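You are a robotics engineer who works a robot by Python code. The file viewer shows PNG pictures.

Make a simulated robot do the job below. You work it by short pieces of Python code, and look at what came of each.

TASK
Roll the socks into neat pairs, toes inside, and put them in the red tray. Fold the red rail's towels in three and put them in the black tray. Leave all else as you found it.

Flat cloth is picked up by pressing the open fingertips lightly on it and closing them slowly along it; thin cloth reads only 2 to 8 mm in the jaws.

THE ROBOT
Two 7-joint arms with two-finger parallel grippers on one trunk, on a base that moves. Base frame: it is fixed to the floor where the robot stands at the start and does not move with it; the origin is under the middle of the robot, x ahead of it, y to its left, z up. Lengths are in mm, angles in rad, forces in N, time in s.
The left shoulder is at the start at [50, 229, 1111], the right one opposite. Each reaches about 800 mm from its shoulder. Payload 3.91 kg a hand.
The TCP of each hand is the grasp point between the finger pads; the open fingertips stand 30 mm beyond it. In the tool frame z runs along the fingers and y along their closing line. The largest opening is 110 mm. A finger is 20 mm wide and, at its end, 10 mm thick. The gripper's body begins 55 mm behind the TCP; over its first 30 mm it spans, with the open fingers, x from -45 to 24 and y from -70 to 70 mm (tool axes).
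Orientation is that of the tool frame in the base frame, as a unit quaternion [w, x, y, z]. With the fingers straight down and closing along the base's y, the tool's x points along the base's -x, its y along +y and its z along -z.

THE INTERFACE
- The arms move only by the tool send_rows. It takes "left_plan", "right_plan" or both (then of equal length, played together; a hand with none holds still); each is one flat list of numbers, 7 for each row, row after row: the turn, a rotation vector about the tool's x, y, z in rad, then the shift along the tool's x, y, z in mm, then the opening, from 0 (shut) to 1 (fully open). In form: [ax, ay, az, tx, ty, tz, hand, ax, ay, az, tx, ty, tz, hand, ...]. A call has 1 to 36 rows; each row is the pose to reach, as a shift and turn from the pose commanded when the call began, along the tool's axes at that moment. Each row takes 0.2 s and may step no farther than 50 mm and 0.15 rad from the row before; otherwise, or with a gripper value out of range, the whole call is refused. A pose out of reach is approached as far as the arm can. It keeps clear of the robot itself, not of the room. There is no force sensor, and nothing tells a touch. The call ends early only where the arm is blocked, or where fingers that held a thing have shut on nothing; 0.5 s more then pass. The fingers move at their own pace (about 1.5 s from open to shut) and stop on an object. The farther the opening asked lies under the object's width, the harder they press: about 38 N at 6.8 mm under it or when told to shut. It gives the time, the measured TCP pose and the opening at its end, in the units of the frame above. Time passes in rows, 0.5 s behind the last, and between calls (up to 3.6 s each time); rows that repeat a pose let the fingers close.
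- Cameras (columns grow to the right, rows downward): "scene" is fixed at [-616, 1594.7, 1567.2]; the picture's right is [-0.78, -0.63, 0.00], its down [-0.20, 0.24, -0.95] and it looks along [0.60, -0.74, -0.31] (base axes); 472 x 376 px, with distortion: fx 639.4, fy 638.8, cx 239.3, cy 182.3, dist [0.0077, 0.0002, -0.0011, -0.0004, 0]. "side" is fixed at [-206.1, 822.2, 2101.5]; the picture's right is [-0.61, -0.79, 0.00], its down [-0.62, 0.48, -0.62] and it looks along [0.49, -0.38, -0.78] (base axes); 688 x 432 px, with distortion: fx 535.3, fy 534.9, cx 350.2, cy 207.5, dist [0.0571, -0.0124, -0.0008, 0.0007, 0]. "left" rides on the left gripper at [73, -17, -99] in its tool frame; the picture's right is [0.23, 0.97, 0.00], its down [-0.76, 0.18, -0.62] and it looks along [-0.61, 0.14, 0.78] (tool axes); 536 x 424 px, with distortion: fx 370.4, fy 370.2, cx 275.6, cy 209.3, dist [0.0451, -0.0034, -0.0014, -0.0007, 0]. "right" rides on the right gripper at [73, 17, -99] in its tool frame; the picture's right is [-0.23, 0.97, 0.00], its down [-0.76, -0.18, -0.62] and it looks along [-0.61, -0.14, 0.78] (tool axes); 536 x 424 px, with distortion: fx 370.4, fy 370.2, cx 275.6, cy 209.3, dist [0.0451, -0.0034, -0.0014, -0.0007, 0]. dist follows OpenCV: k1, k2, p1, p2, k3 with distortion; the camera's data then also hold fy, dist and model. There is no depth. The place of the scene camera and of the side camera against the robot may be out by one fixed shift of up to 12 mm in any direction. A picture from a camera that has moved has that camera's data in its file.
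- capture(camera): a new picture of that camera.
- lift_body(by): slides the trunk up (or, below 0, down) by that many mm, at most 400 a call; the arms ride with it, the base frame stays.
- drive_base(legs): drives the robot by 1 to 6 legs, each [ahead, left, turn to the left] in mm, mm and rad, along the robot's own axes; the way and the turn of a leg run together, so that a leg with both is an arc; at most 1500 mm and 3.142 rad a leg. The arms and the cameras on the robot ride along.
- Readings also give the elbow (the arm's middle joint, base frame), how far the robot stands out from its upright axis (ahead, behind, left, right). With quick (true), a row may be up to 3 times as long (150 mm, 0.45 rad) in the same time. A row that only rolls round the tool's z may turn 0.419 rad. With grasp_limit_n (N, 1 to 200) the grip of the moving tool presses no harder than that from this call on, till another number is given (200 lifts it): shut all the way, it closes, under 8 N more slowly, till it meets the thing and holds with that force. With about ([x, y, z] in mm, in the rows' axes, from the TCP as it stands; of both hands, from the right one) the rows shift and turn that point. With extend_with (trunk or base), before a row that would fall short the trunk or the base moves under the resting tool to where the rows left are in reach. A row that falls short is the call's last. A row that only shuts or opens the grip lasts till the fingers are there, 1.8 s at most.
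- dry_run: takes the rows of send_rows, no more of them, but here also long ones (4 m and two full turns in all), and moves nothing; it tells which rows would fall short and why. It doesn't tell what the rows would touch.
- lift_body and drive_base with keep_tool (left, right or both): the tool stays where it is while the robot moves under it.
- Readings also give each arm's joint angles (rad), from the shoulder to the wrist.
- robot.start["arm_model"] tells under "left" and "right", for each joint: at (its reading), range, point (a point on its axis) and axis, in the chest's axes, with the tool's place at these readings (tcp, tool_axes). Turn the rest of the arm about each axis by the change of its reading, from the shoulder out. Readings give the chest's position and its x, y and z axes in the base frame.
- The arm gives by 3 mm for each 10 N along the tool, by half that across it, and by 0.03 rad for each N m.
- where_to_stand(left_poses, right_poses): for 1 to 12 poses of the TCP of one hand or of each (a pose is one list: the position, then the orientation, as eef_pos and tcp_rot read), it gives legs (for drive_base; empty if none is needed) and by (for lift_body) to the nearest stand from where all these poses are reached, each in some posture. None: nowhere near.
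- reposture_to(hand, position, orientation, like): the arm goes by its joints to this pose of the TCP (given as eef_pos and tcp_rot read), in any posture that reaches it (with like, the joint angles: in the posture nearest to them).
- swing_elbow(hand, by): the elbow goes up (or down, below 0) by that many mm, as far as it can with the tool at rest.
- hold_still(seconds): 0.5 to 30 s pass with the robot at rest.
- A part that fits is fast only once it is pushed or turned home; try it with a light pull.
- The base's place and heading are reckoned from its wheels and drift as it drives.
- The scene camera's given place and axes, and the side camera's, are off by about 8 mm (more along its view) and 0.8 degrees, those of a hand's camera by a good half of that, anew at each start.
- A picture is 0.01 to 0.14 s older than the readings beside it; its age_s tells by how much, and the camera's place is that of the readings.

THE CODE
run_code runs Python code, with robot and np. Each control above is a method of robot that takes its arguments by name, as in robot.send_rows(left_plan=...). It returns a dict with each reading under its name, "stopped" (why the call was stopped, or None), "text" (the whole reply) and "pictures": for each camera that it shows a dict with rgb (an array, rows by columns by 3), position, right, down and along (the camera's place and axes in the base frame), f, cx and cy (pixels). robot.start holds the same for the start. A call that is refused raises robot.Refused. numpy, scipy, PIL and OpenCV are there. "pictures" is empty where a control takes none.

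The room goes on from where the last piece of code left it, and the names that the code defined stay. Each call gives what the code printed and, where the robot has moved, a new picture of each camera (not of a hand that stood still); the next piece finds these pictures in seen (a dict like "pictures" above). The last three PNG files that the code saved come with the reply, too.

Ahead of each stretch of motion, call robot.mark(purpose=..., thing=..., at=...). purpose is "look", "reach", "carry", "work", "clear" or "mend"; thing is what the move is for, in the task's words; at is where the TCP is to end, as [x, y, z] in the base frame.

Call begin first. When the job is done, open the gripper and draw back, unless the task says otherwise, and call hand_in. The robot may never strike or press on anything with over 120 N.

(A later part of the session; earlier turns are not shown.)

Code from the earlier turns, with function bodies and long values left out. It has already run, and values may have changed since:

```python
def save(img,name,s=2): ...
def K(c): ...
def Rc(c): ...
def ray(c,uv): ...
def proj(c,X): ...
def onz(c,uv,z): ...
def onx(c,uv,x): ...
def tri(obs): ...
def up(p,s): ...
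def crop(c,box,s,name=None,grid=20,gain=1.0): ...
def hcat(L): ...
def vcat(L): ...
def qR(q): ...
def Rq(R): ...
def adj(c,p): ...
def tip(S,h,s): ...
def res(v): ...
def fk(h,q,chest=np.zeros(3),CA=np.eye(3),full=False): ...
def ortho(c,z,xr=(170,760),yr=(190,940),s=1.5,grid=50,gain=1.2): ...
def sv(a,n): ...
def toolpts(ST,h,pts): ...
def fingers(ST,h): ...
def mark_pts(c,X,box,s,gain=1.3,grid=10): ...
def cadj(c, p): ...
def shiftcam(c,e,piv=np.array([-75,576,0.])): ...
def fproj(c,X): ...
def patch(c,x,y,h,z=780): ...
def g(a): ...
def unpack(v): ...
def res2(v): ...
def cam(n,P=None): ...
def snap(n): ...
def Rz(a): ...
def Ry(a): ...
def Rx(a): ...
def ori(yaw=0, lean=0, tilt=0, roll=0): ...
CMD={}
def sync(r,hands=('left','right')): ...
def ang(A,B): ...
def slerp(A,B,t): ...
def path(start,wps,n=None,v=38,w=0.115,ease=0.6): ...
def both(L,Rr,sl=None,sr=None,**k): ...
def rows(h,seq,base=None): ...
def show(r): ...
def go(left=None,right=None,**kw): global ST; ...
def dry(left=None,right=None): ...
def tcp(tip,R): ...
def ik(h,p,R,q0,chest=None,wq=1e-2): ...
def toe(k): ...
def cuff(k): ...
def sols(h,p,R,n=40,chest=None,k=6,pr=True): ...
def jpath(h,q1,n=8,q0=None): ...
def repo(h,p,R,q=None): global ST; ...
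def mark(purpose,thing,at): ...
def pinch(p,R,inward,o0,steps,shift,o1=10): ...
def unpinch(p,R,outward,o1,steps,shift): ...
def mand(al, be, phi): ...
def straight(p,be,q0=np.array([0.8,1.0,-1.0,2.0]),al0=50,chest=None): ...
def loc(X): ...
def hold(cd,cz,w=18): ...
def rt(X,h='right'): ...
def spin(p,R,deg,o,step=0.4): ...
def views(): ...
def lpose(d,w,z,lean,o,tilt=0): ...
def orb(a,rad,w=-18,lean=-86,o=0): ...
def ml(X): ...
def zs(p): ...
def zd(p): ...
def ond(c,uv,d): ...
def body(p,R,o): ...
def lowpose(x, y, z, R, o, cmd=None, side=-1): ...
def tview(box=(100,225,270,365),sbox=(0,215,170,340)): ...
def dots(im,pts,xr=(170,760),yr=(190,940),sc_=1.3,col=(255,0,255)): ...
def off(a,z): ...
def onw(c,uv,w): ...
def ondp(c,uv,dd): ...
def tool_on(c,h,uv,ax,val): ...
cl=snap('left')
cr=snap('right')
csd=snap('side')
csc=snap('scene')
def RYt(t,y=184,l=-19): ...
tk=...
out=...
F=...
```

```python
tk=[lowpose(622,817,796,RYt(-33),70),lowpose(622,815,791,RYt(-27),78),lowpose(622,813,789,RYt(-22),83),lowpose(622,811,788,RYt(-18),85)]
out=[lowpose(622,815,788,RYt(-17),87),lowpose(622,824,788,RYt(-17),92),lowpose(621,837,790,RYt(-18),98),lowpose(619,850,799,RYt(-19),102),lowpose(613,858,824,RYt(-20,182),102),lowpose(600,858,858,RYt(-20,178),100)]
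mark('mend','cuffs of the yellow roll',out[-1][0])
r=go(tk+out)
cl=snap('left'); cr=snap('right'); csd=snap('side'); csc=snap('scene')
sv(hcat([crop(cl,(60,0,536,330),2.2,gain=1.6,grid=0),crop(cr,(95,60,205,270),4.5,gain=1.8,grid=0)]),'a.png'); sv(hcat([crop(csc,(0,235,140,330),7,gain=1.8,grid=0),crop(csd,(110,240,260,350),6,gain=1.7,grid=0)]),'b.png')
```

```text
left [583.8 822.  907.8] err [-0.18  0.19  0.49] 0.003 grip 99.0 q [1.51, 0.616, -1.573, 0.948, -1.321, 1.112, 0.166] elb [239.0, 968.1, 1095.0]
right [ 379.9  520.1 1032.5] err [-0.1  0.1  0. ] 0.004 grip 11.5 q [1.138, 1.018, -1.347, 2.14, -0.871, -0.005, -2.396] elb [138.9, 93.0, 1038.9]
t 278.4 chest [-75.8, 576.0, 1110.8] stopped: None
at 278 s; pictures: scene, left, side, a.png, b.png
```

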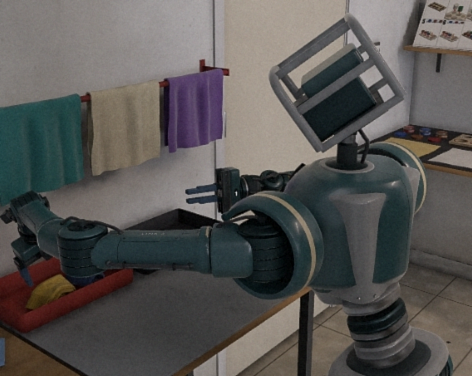

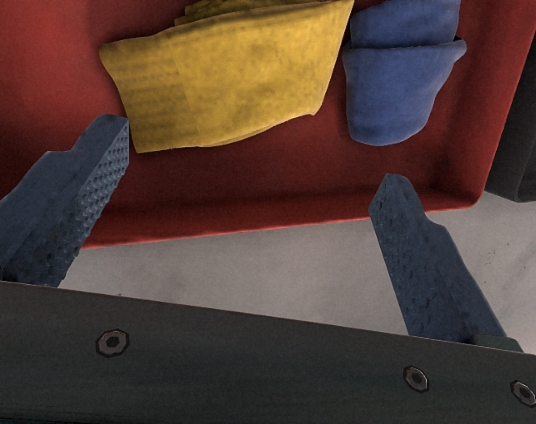

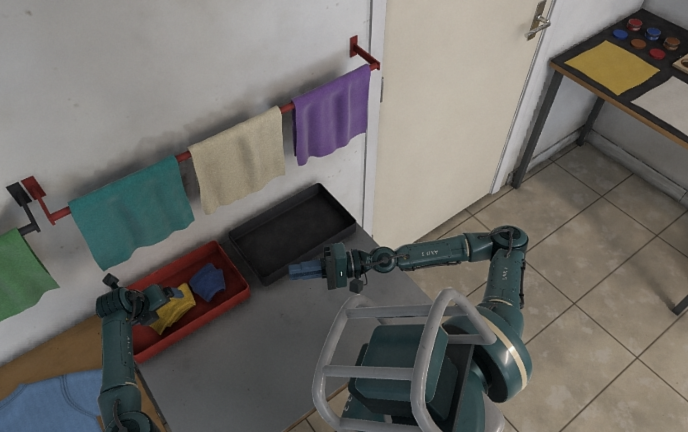

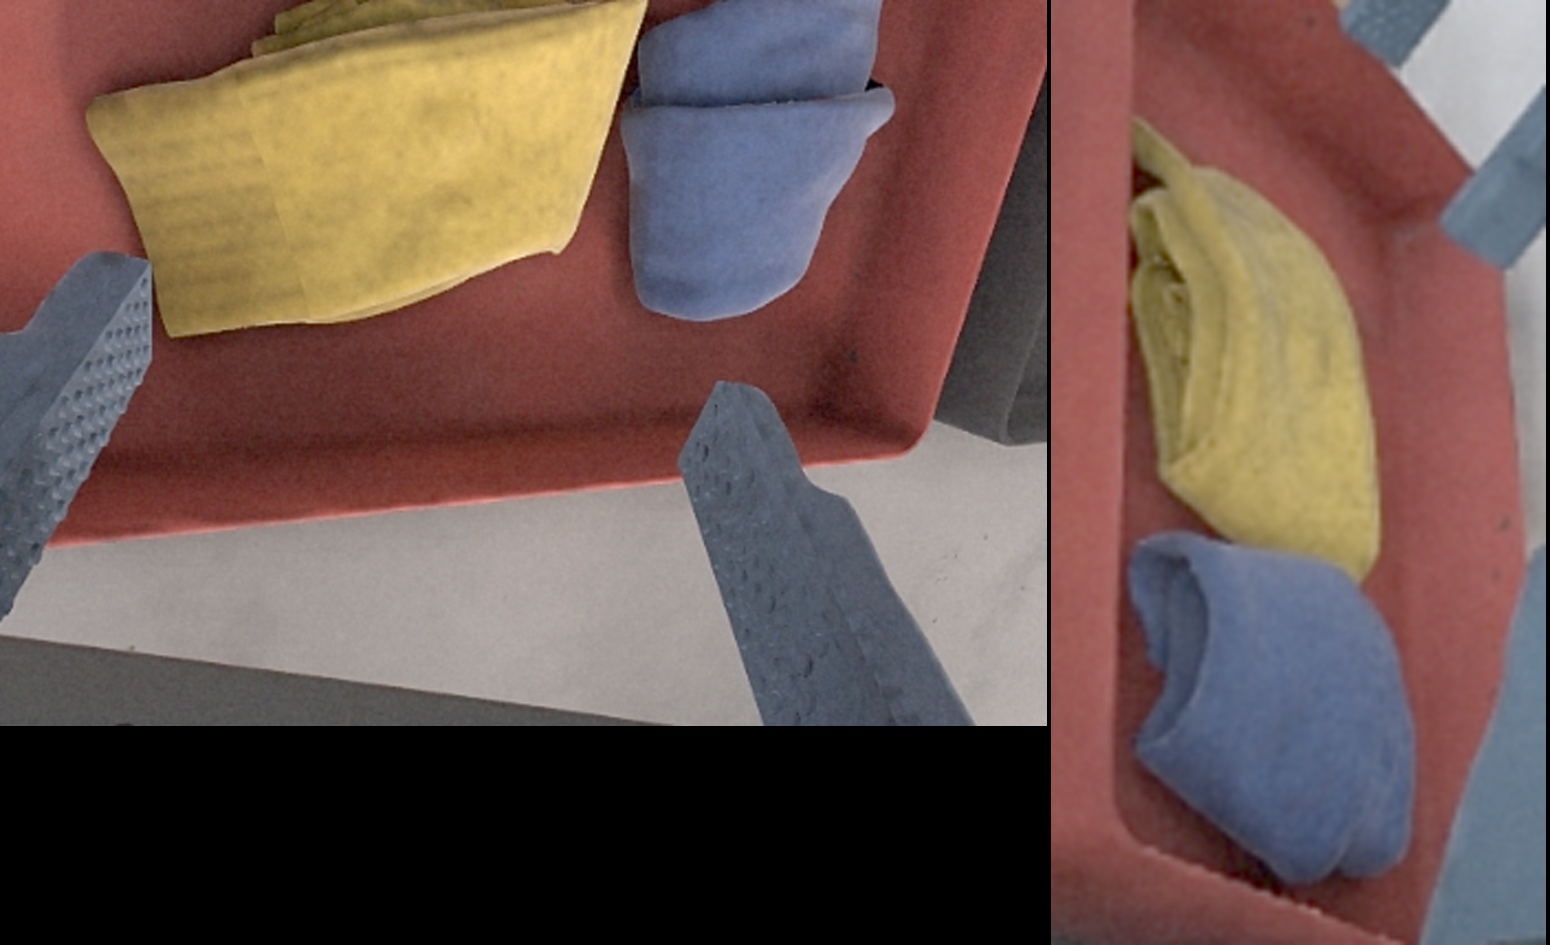

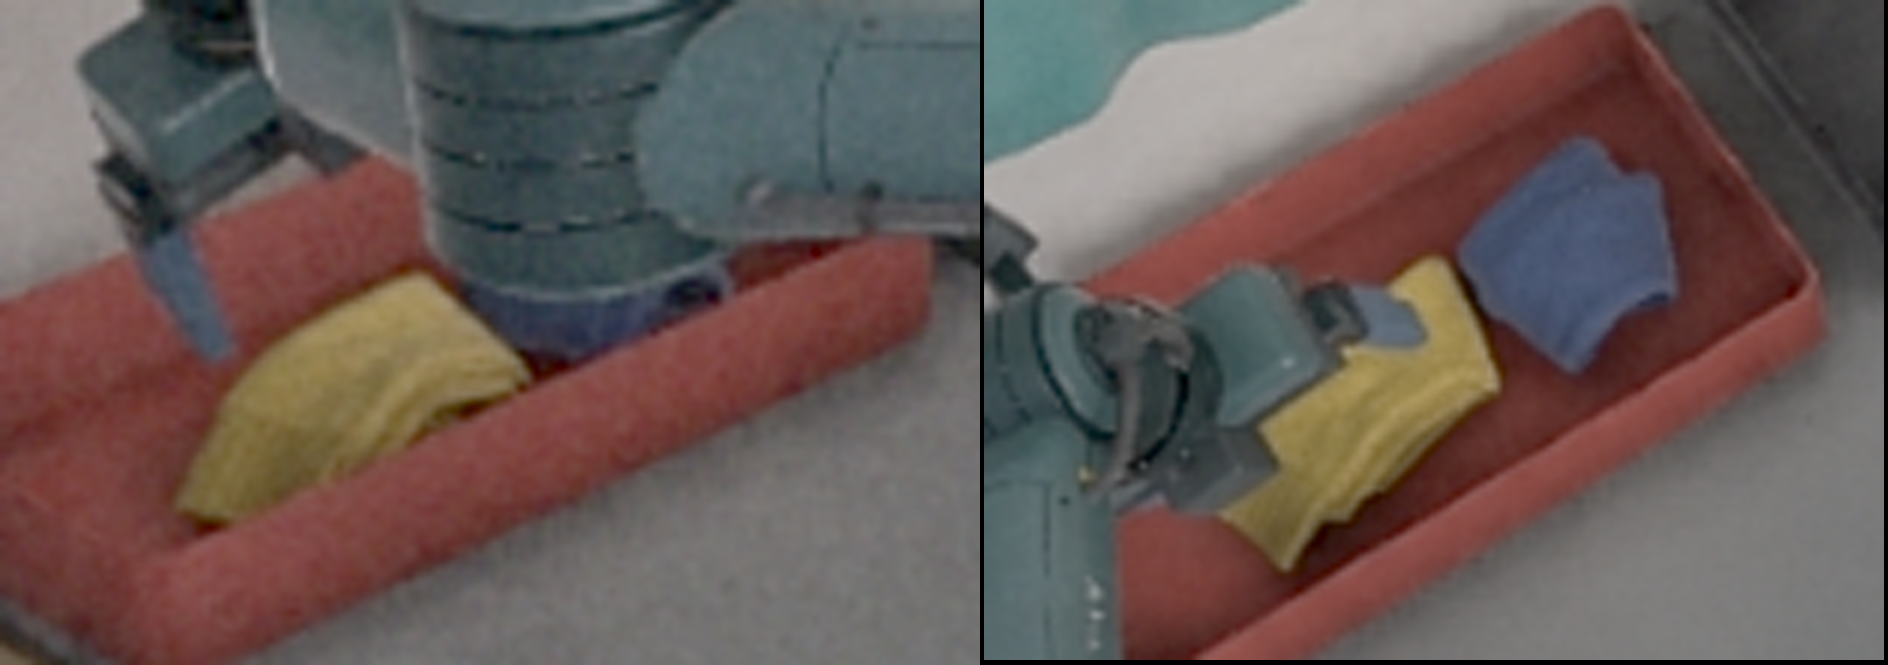

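```python
xr,yr=(530,740),(610,940)
a=ortho(cl,795,xr,yr,3,grid=20,gain=1.6); b=ortho(csd,795,xr,yr,3,grid=20,gain=1.6)
sv(hcat([a,b]),'a.png')
for nm,o_ in (('cuff front',[(cl,(137,152)),(csc,(25.5,308))]),('cuff rear',[(cl,(100,48)),(csc,(31,293))]),('cuff front2',[(cl,(137,152)),(csd,(160,335))]),('heel front',[(cl,(314,114)),(csd,(195.5,304.5))]),('heel rear',[(csc,(60,274)),(csd,(186,283))])):
    X,e=tri(o_); print(nm,X.round(),e)
print('wall', [onz(csd,u,823).round() for u in ((104,304),(135,358))],[onz(csc,u,823).round() for u in ((22,318),)])
```

```text
cuff front [590. 868. 801.] [array([-34.6, -15.3]), array([ 7.7, -2.6])]
cuff rear [627. 858. 814.] [array([19. , 12.3]), array([-3.8,  0.6])]
cuff front2 [577. 851. 783.] [array([ 0.5, -0. ]), array([-0.1,  0.1])]
heel front [602. 737. 785.] [array([-0.7,  0.4]), array([ 0.1, -0.2])]
heel rear [671. 731. 800.] [array([1.3, 0.4]), array([-1.2, -0.4])]
wall [array([723., 928., 823.]), array([534., 924., 823.])] [array([526., 937., 823.])]
at 278 s; pictures: a.png
```

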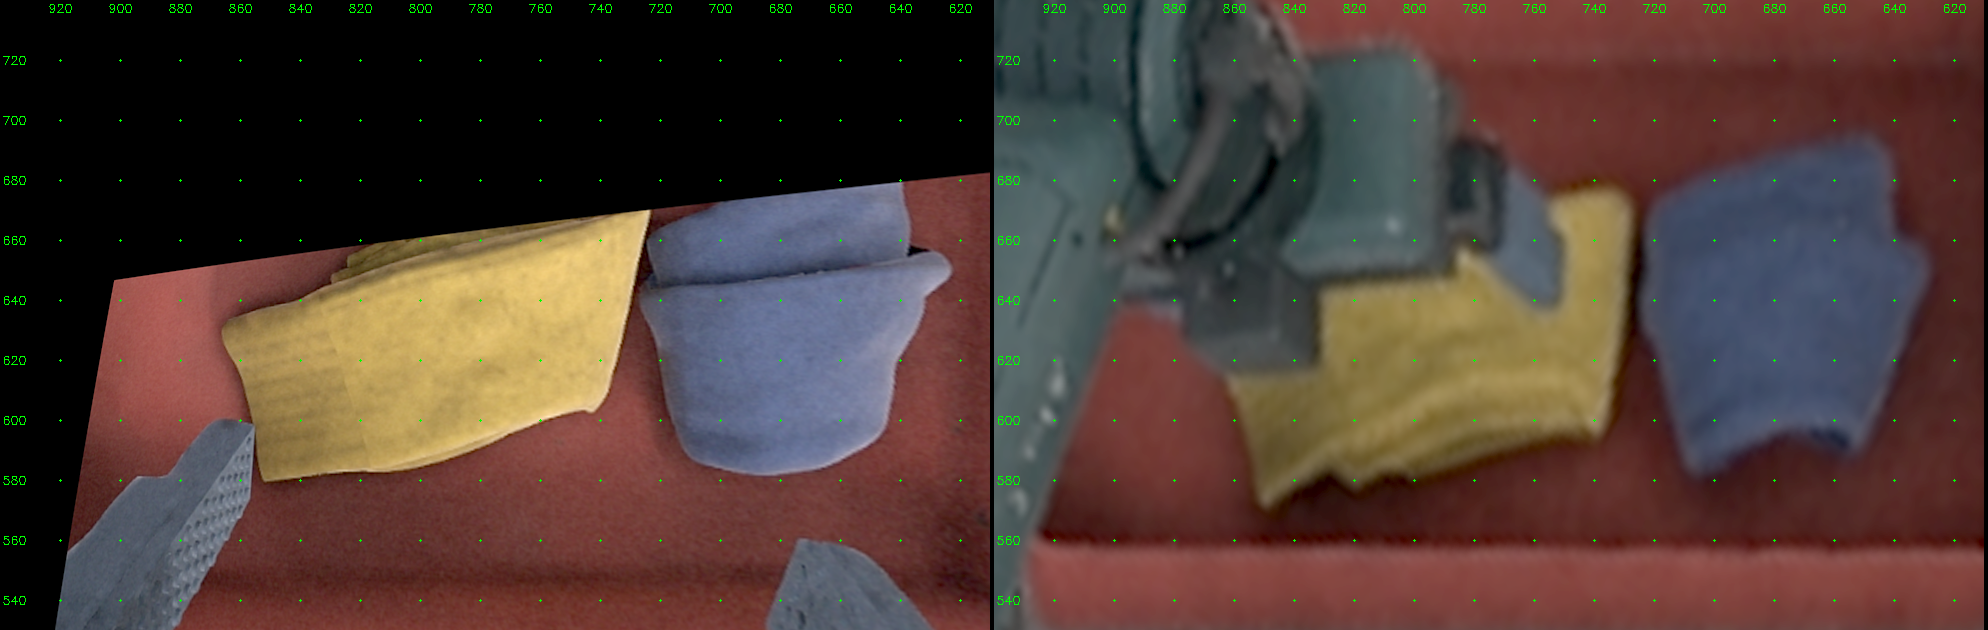

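```python
def P(x,y,z,t,o=90,l=-20): return lowpose(x,y,z,ori(180,l,t),o)
ap=path(CMD['left'],[P(606,775,850,-25,94),P(612,737,824,-28),P(614,718,787,-28)],n=9)
ps=path(ap[-1],[P(620,745,786,-28),P(630,785,786,-27,90,-22),P(634,806,786,-23,90,-24)],n=8,ease=0.3)
r=dry(ap+ps)
for a in ap+ps:
    B,F=body(*a); k=np.argsort(B[:,2])[:1]
    print(a[0].round(),'body',B[k[0]].round(),'upper',F[2].round(),'low',F[np.argmin(F[:,2])].round())
```

```text
every row is in reach
[585. 808. 907.] body [534. 895. 917.] upper [577. 751. 894.] low [593. 853. 857.]
[585. 792. 907.] body [535. 879. 915.] upper [578. 736. 894.] low [594. 836. 856.]
[587. 774. 905.] body [536. 860. 911.] upper [580. 718. 894.] low [595. 815. 854.]
[589. 753. 903.] body [538. 839. 907.] upper [582. 697. 892.] low [597. 792. 851.]
[592. 732. 896.] body [541. 819. 897.] upper [585. 677. 886.] low [600. 769. 844.]
[595. 714. 880.] body [546. 802. 879.] upper [588. 660. 871.] low [604. 749. 827.]
[597. 704. 865.] body [547. 791. 864.] upper [589. 650. 857.] low [605. 738. 813.]
[597. 697. 852.] body [548. 784. 851.] upper [590. 643. 843.] low [606. 731. 799.]
[598. 692. 840.] body [548. 780. 838.] upper [590. 639. 831.] low [606. 727. 787.]
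[600. 702. 839.] body [550. 790. 838.] upper [592. 648. 831.] low [608. 737. 787.]
[602. 713. 839.] body [553. 800. 837.] upper [595. 659. 830.] low [611. 747. 786.]
[605. 725. 838.] body [555. 813. 837.] upper [597. 671. 830.] low [614. 760. 786.]
[608. 739. 838.] body [558. 826. 837.] upper [601. 685. 829.] low [617. 774. 786.]
[611. 752. 838.] body [561. 839. 836.] upper [604. 698. 829.] low [621. 787. 786.]
[613. 762. 837.] body [563. 849. 836.] upper [607. 709. 827.] low [623. 798. 786.]
[615. 770. 836.] body [563. 857. 837.] upper [609. 717. 824.] low [625. 808. 786.]
[616. 776. 835.] body [563. 862. 837.] upper [611. 723. 822.] low [626. 815. 786.]
at 278 s; pictures: scene, side
```

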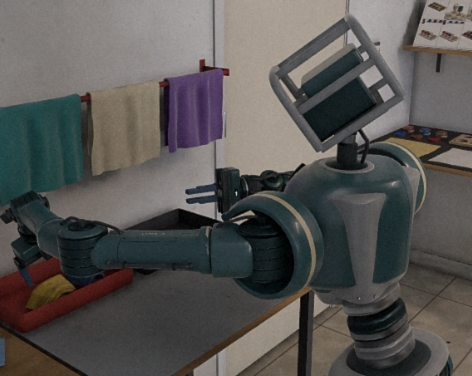

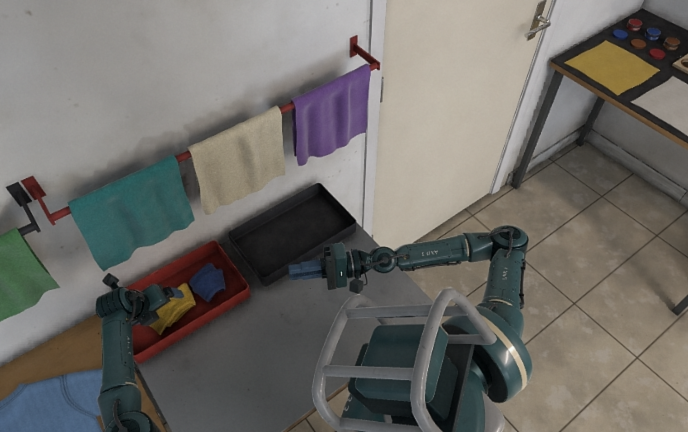

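```python
mark('mend','yellow roll',ps[-1][0])
r=go(ap+ps)
cl=snap('left'); cr=snap('right'); csd=snap('side'); csc=snap('scene')
sv(hcat([crop(cl,(0,0,476,330),2.2,gain=1.6,grid=0),crop(cr,(95,20,205,230),4.5,gain=1.8,grid=0)]),'a.png'); sv(hcat([crop(csc,(0,235,140,330),7,gain=1.8,grid=0),crop(csd,(95,240,245,365),6,gain=1.7,grid=0)]),'b.png')
```

```text
left [615.7 776.6 835.7] err [0.08 0.3  0.77] 0.005 grip 92.0 q [1.356, 0.44, -1.527, 0.737, -1.333, 0.915, 0.075] elb [256.9, 918.9, 1050.0]
right [ 380.   520.  1032.4] err [ 0.   0.  -0.1] 0.004 grip 11.5 q [1.138, 1.018, -1.347, 2.14, -0.873, -0.005, -2.396] elb [138.9, 93.0, 1038.9]
t 282.3 chest [-75.7, 576.0, 1110.8] stopped: None
at 282 s; pictures: scene, left, side, a.png, b.png
```

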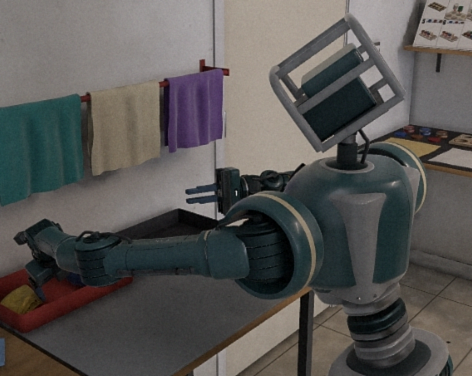

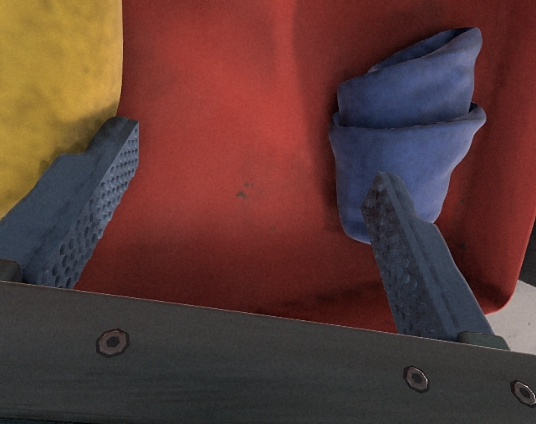

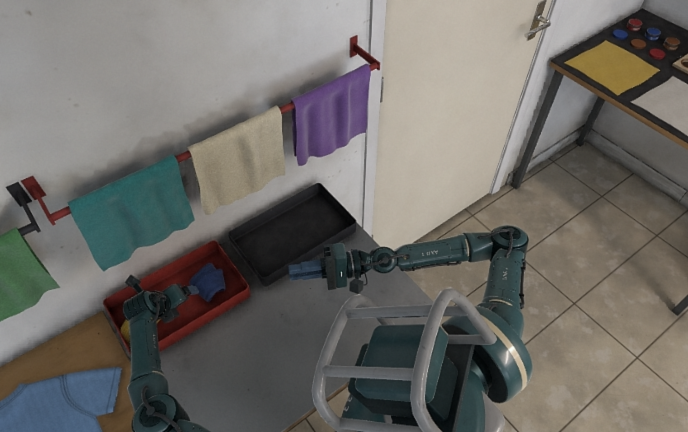

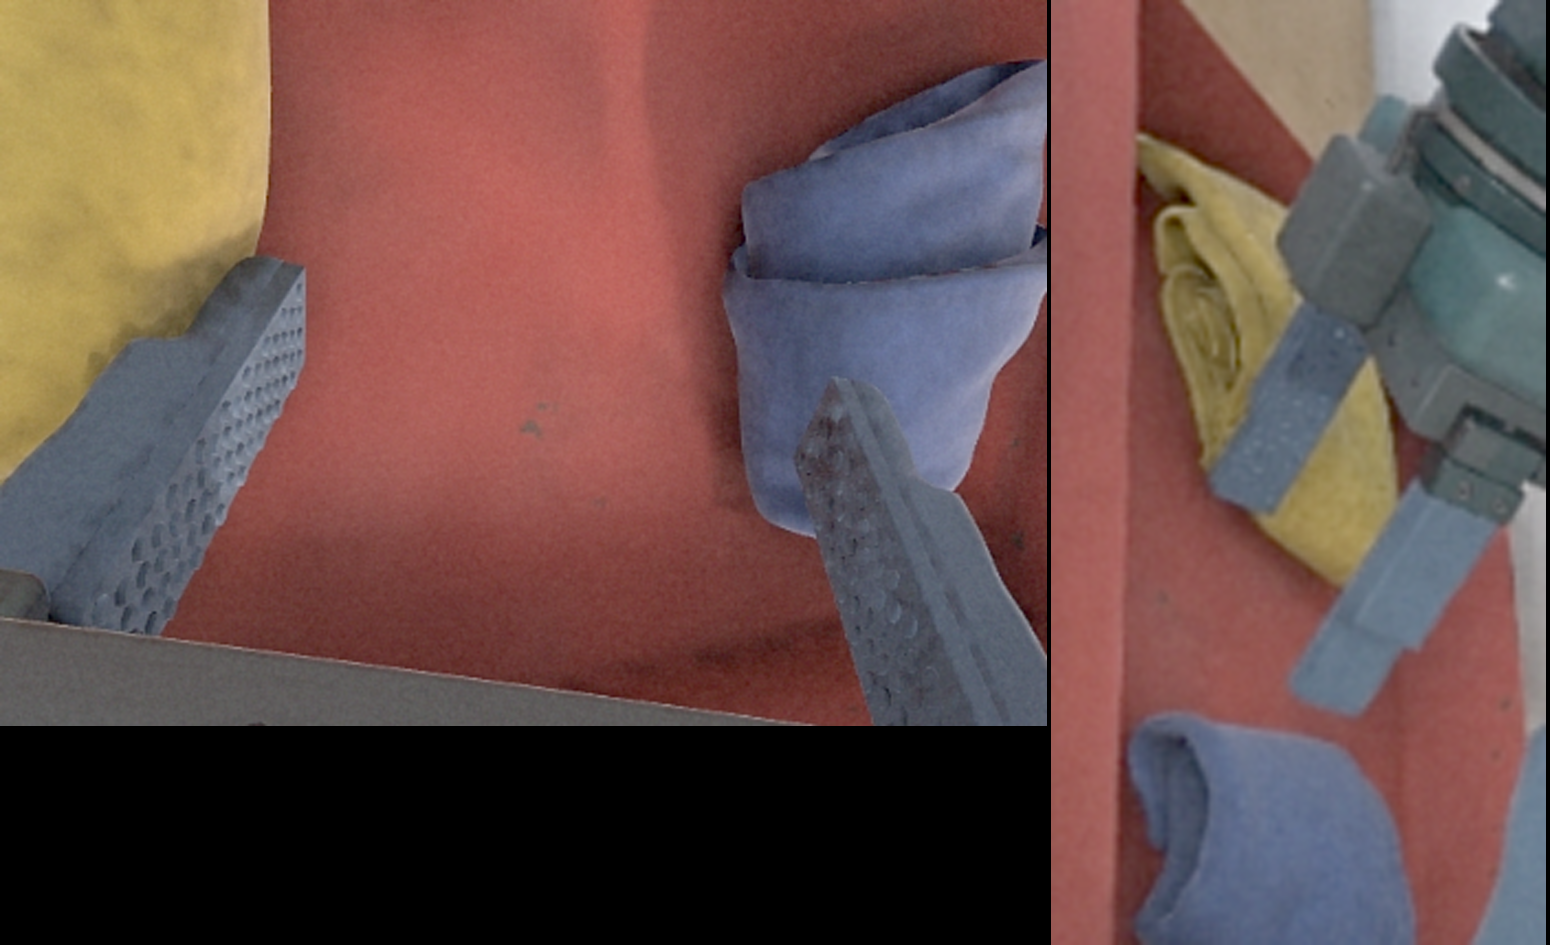

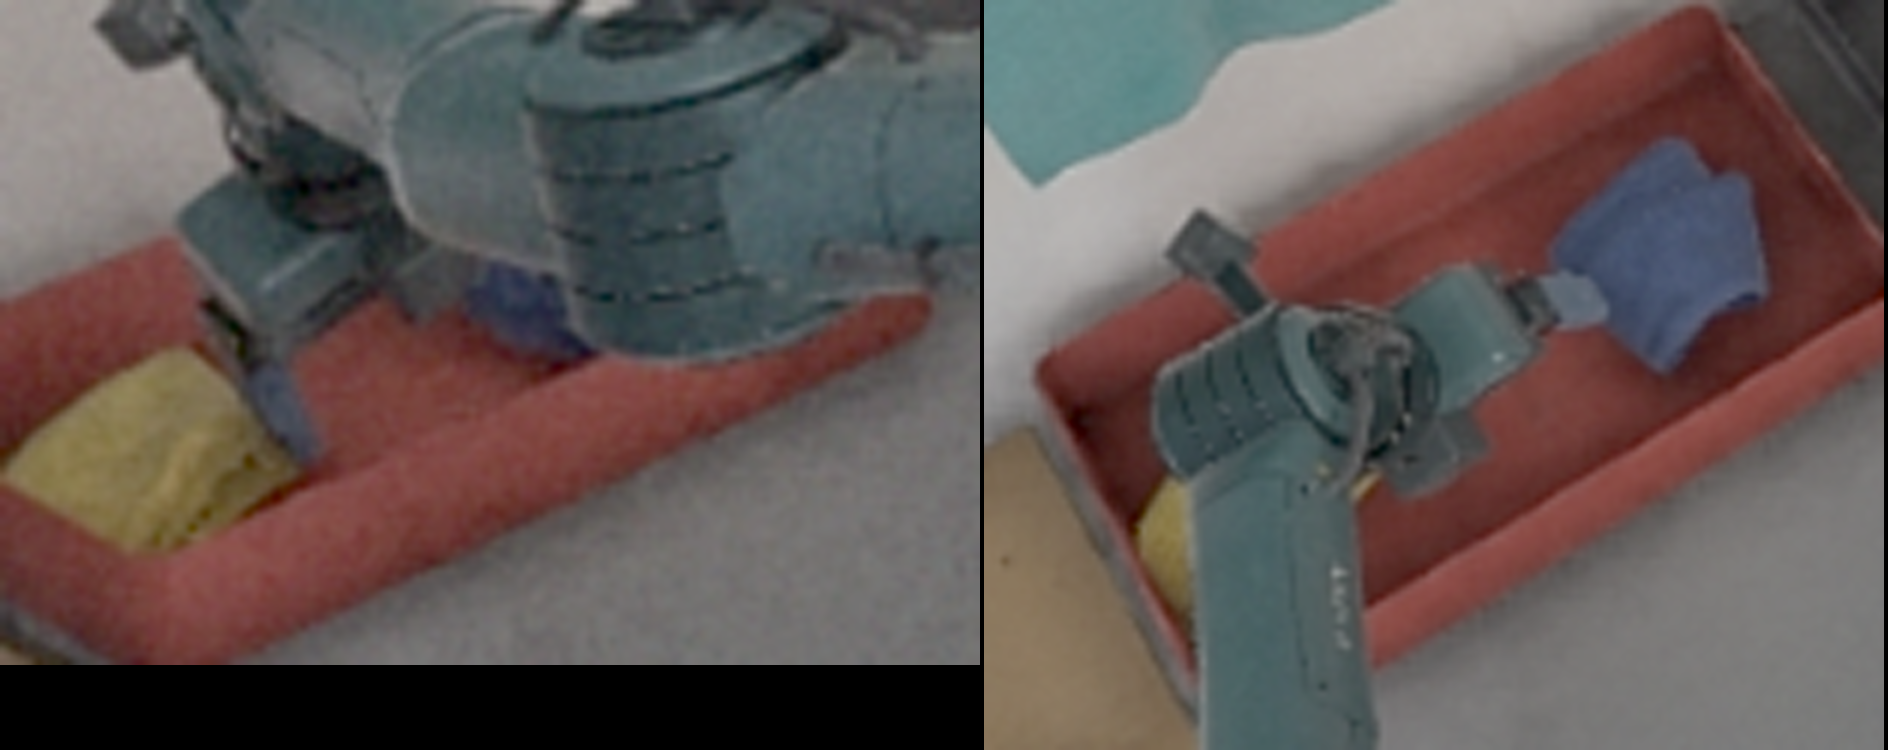

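```python
ps=path(CMD['left'],[P(637,820,786,-17,86,-25),P(639,833,786,-12,80,-26)],n=5,ease=0.3)
r=dry(ps)
if 'every row' in r['text']:
    r=go(ps)
    cl=snap('left'); cr=snap('right'); csd=snap('side'); csc=snap('scene')
    sv(hcat([crop(cl,(0,0,476,330),2.2,gain=1.6,grid=0),crop(cr,(100,30,200,160),7,gain=1.8,grid=0)]),'a.png'); sv(hcat([crop(csc,(0,255,90,330),10,gain=1.8,grid=0),crop(csd,(95,270,195,365),8,gain=1.7,grid=0)]),'b.png')
```

```text
every row is in reach
left [622.4 800.8 826.5] err [-0.09  0.69  0.4 ] 0.003 grip 78.8 q [1.398, 0.445, -1.655, 0.782, -1.506, 0.855, 0.264] elb [259.1, 920.1, 1059.0]
right [ 380.   520.  1032.4] err [ 0.   0.  -0.1] 0.004 grip 11.5 q [1.138, 1.018, -1.347, 2.14, -0.873, -0.005, -2.396] elb [138.9, 93.0, 1038.9]
t 284.0 chest [-75.7, 576.0, 1110.8] stopped: None
at 284 s; pictures: scene, left, side, a.png, b.png
```

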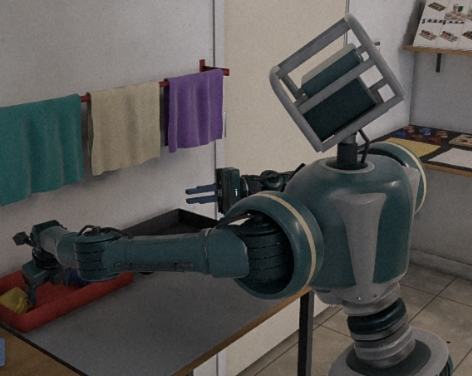

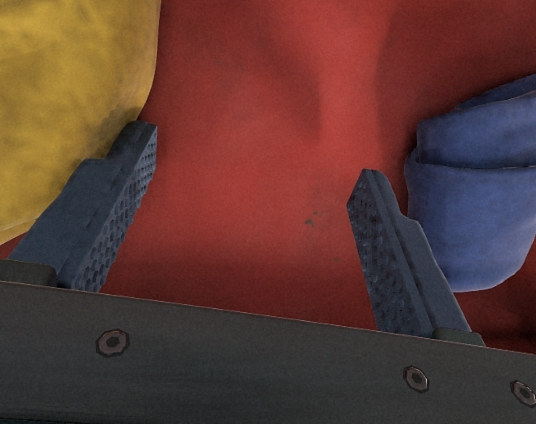

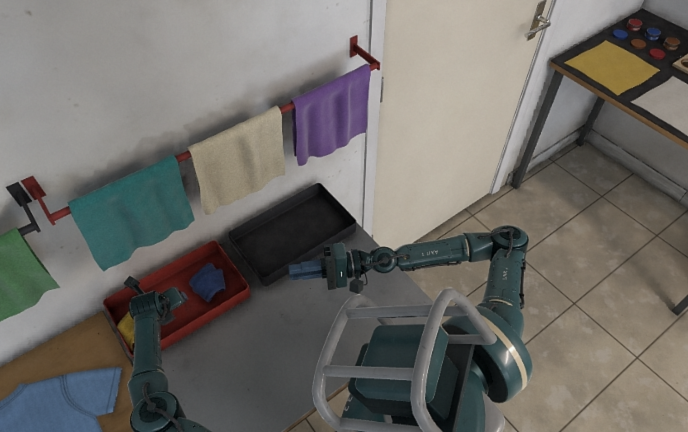

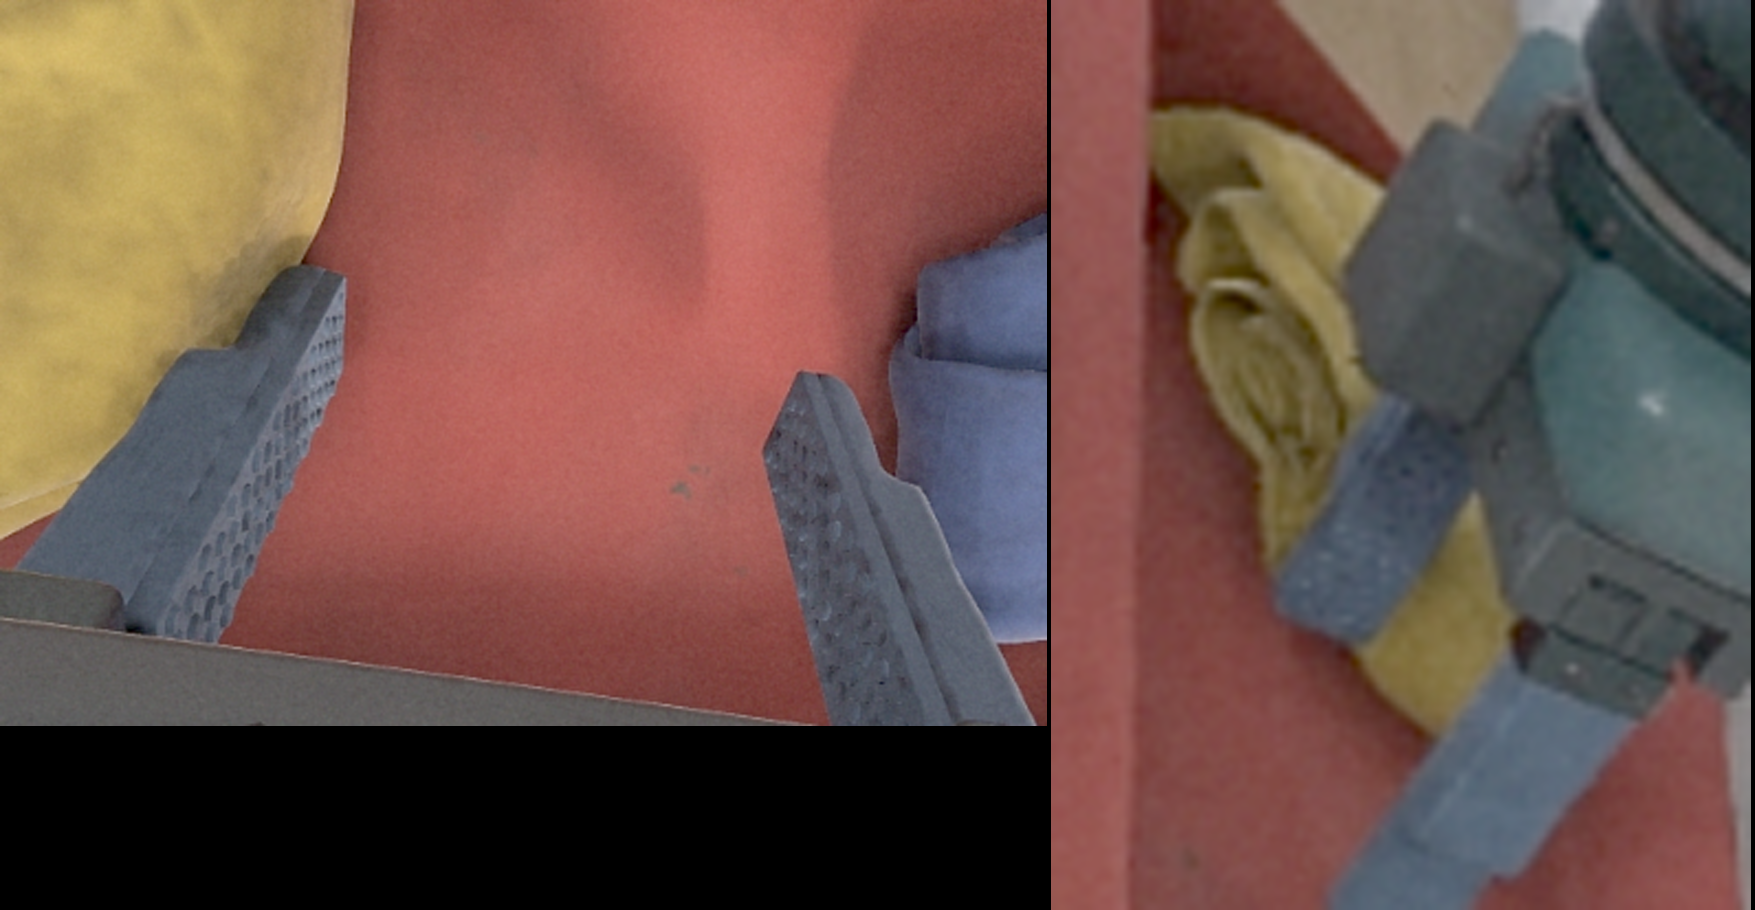

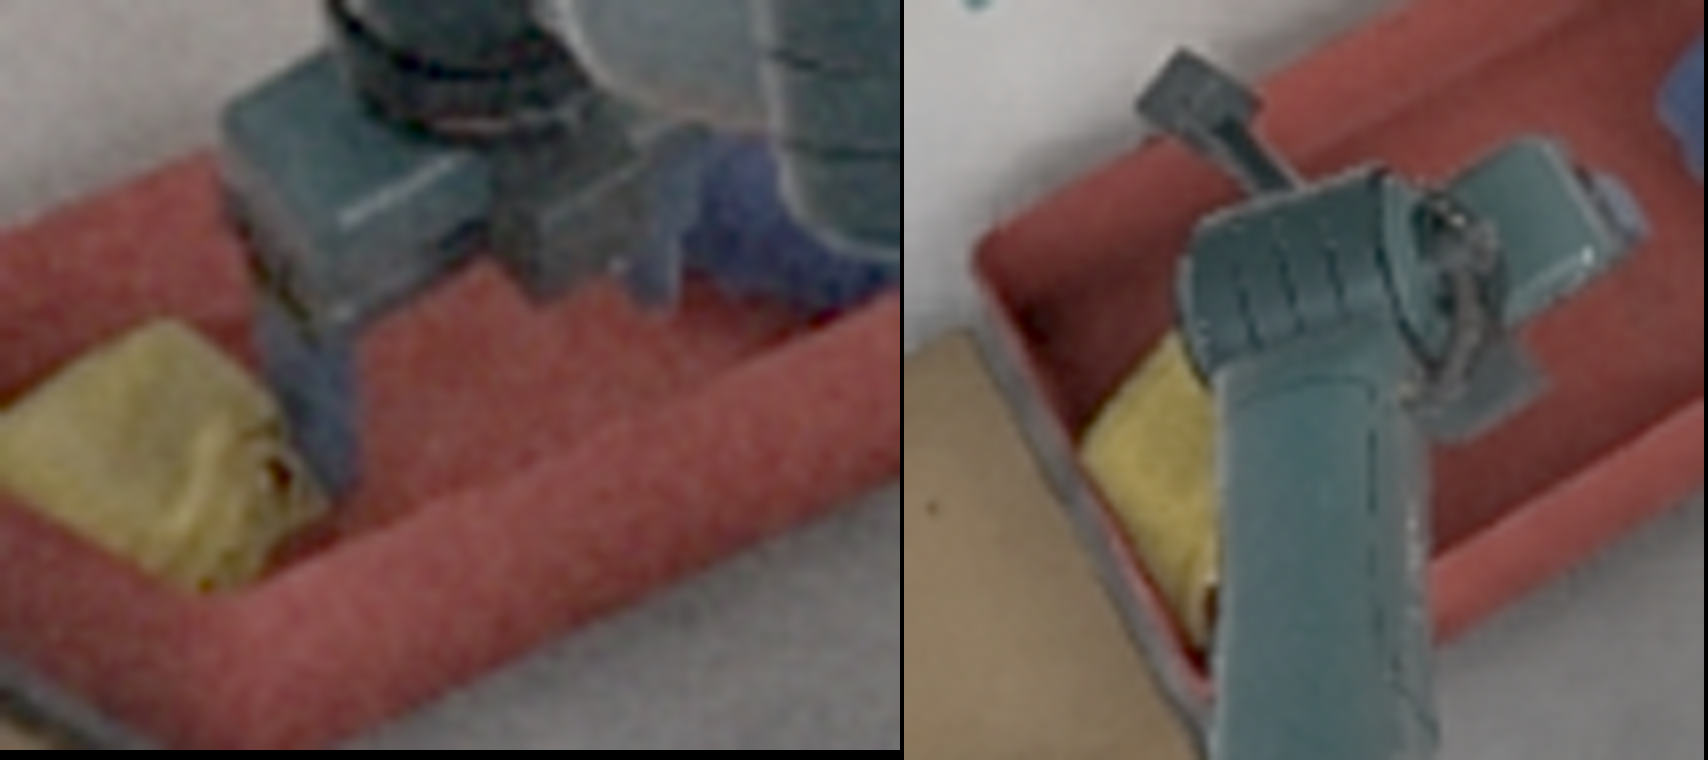

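```python
for z in (783,795,810): print('side front corner',z,onz(csd,(132.5,350),z).round(),'rear wall corner',onz(csd,(117.5,326),z).round())
for nm,o_ in (('heel rear',[(csc,(17,287)),(cl,(160,-5))]),('hook top front',[(cr,(130,53)),(csc,(17,308))]),('heel front',[(cr,(131,112)),(csc,(32.5,305.5))])):
    X,e=tri(o_); print(nm,X.round(),e)
for uv in ((122,72),(119,68),(124,58),(115,48),(123,47)): print(uv,[onz(cr,uv,z).round() for z in (785,800,815)])
print([onz(csc,(17,287),z).round() for z in (800,815,825)])
```

```text
side front corner 783 [582. 923. 783.] rear wall corner [669. 928. 783.]
side front corner 795 [575. 922. 795.] rear wall corner [661. 927. 795.]
side front corner 810 [566. 921. 810.] rear wall corner [651. 926. 810.]
heel rear [692. 839. 801.] [array([2.2, 0. ]), array([-13.8, -14. ])]
hook top front [590. 910. 812.] [array([-0.1, -0. ]), array([-0., -0.])]
heel front [629. 848. 779.] [array([-2., -0.]), array([-0.5, -1. ])]
(122, 72) [array([607., 902., 785.]), array([589., 878., 800.]), array([571., 854., 815.])]
(119, 68) [array([601., 904., 785.]), array([583., 880., 800.]), array([565., 856., 815.])]
(124, 58) [array([611., 934., 785.]), array([593., 908., 800.]), array([574., 883., 815.])]
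(115, 48) [array([592., 935., 785.]), array([575., 909., 800.]), array([558., 884., 815.])]
(123, 47) [array([609., 954., 785.]), array([591., 928., 800.]), array([573., 901., 815.])]
[array([698., 842., 800.]), array([673., 856., 815.]), array([656., 866., 825.])]
at 284 s; pictures: none, as the robot has not moved
```

```python
ps=path(CMD['left'],[P(630,840,786,-10,76,-25),P(614,847,786,-8,72,-22)],n=6,ease=0.3)
r=dry(ps)
for a in ps[-1:]:
    B,F=body(*a); k=np.argsort(B[:,2])[:2]
    print(a[0].round(),'body',B[k].round(),'upper',F[2].round(),'low',F[np.argmin(F[:,2])].round())
if 'every row' in r['text']:
    r=go(ps)
    cl=snap('left'); cr=snap('right'); csd=snap('side'); csc=snap('scene')
    sv(hcat([crop(cl,(0,0,476,330),2.2,gain=1.6,grid=0),crop(cr,(100,30,200,160),7,gain=1.8,grid=0)]),'a.png'); sv(hcat([crop(csc,(0,255,90,330),10,gain=1.8,grid=0),crop(csd,(95,270,195,365),8,gain=1.7,grid=0)]),'b.png')
```

```text
every row is in reach
[601. 816. 823.] body [[541. 892. 847.]
 [533. 754. 865.]] upper [601. 776. 797.] low [605. 857. 786.]
left [600.4 816.  823.3] err [-0.59  0.47  0.07] 0.002 grip 71.8 q [1.428, 0.499, -1.709, 0.887, -1.555, 0.927, 0.372] elb [253.0, 936.0, 1068.0]
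right [ 380.   520.  1032.4] err [ 0.   0.  -0.1] 0.004 grip 11.5 q [1.138, 1.018, -1.346, 2.14, -0.873, -0.005, -2.396] elb [138.9, 93.0, 1038.9]
t 285.7 chest [-75.7, 576.0, 1110.8] stopped: None
at 286 s; pictures: scene, left, side, a.png, b.png
```

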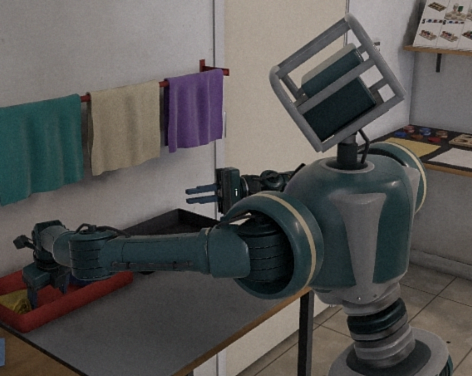

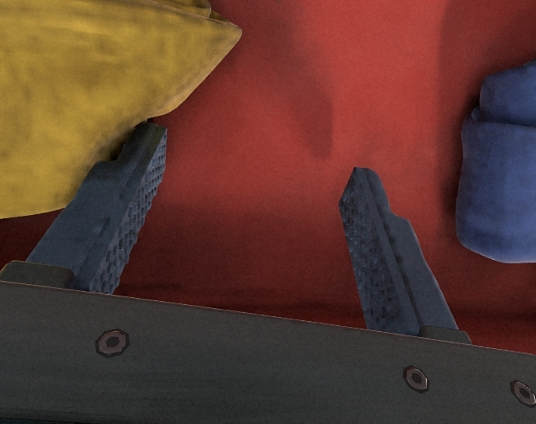

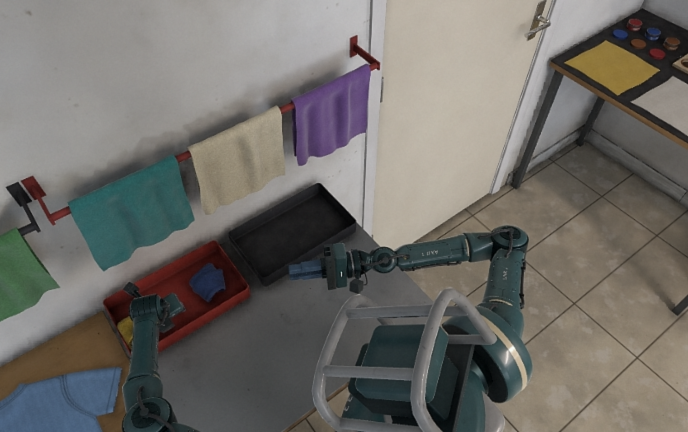

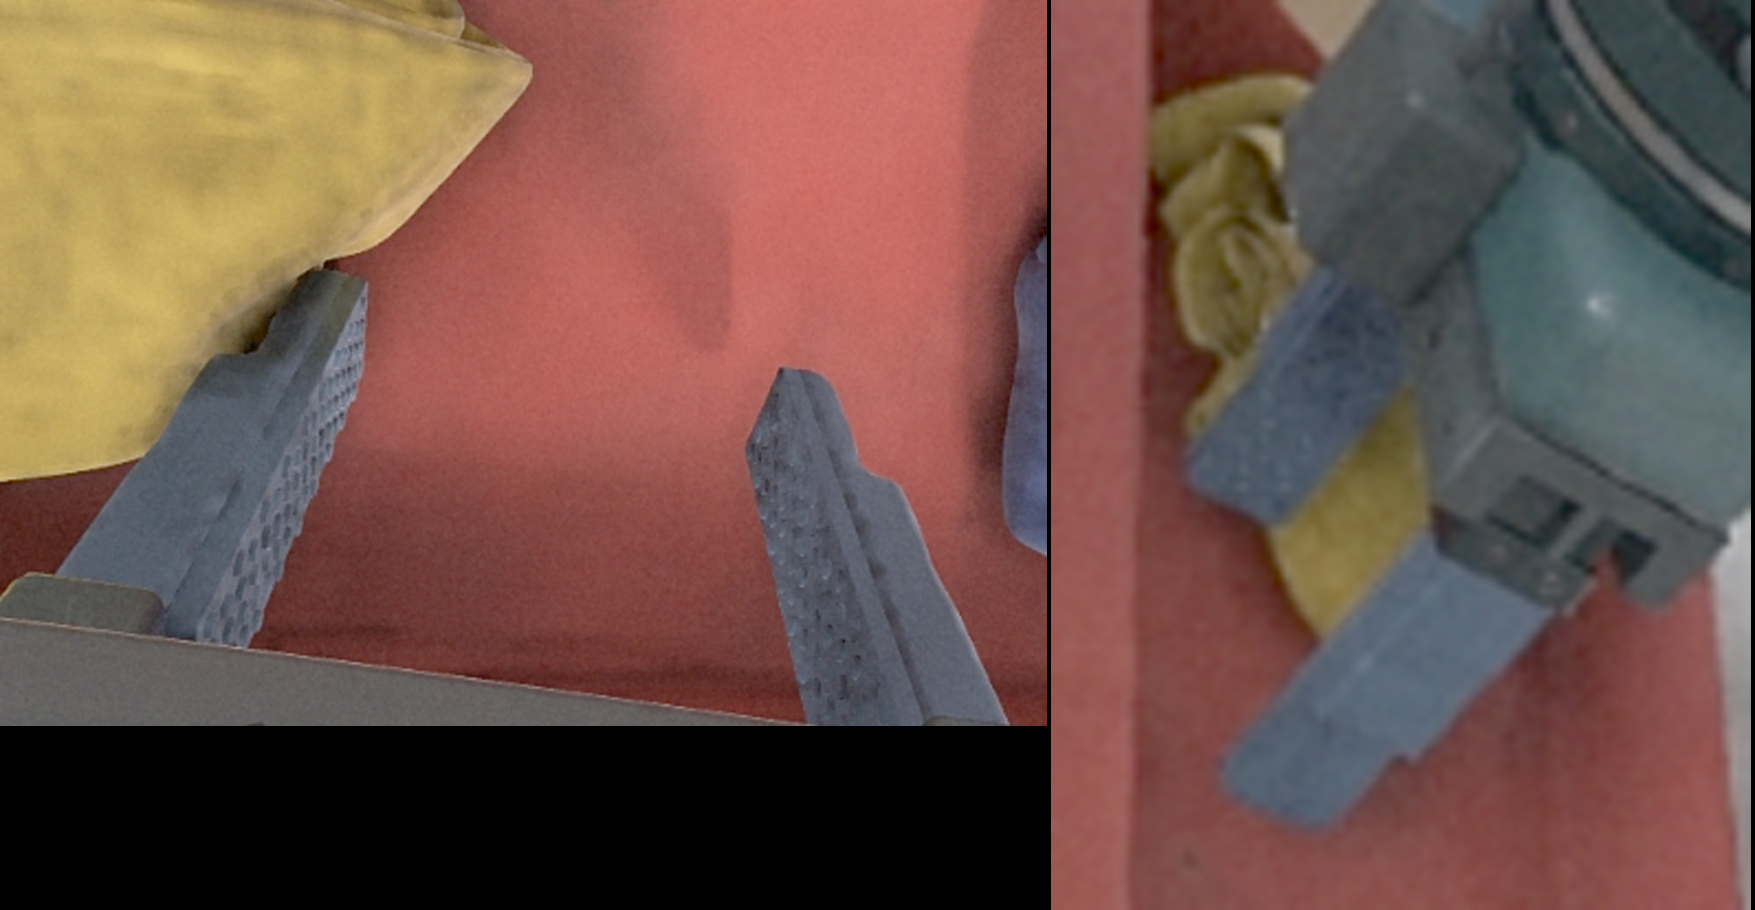

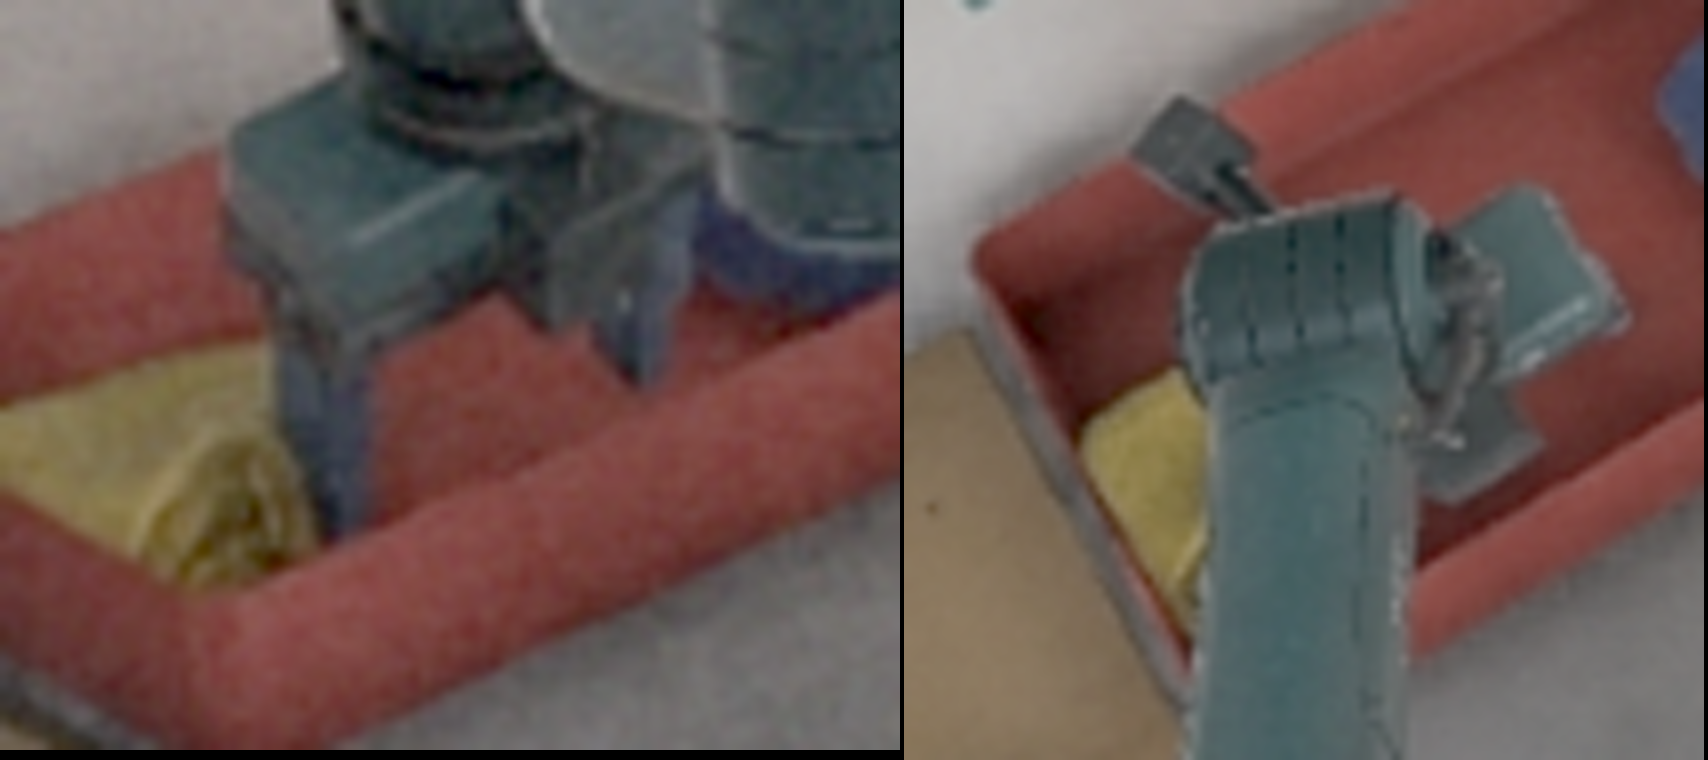

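```python
ps=path(CMD['left'],[P(616,826,788,-9,70,-23),P(622,812,800,-10,66,-26)],n=4,ease=0.3)
mark('clear','yellow roll',ps[-1][0])
r=go(ps)
cl=snap('left'); cr=snap('right'); csd=snap('side'); csc=snap('scene')
sv(hcat([crop(cl,(0,0,476,330),2.2,gain=1.6,grid=0),crop(cr,(100,30,200,160),7,gain=1.8,grid=0)]),'a.png'); sv(hcat([crop(csc,(0,255,90,330),10,gain=1.8,grid=0),crop(csd,(95,270,195,365),8,gain=1.7,grid=0)]),'b.png')
```

```text
left [606.5 784.8 837.7] err [-0.04  0.09  0.05] 0.006 grip 65.8 q [1.447, 0.487, -1.71, 0.956, -1.607, 0.867, 0.463] elb [254.9, 933.0, 1073.0]
right [ 380.   520.  1032.4] err [ 0.   0.  -0.1] 0.004 grip 11.5 q [1.138, 1.018, -1.346, 2.14, -0.873, -0.005, -2.396] elb [138.9, 93.0, 1038.9]
t 286.9 chest [-75.7, 576.0, 1110.8] stopped: None
at 287 s; pictures: scene, left, side, a.png, b.png
```

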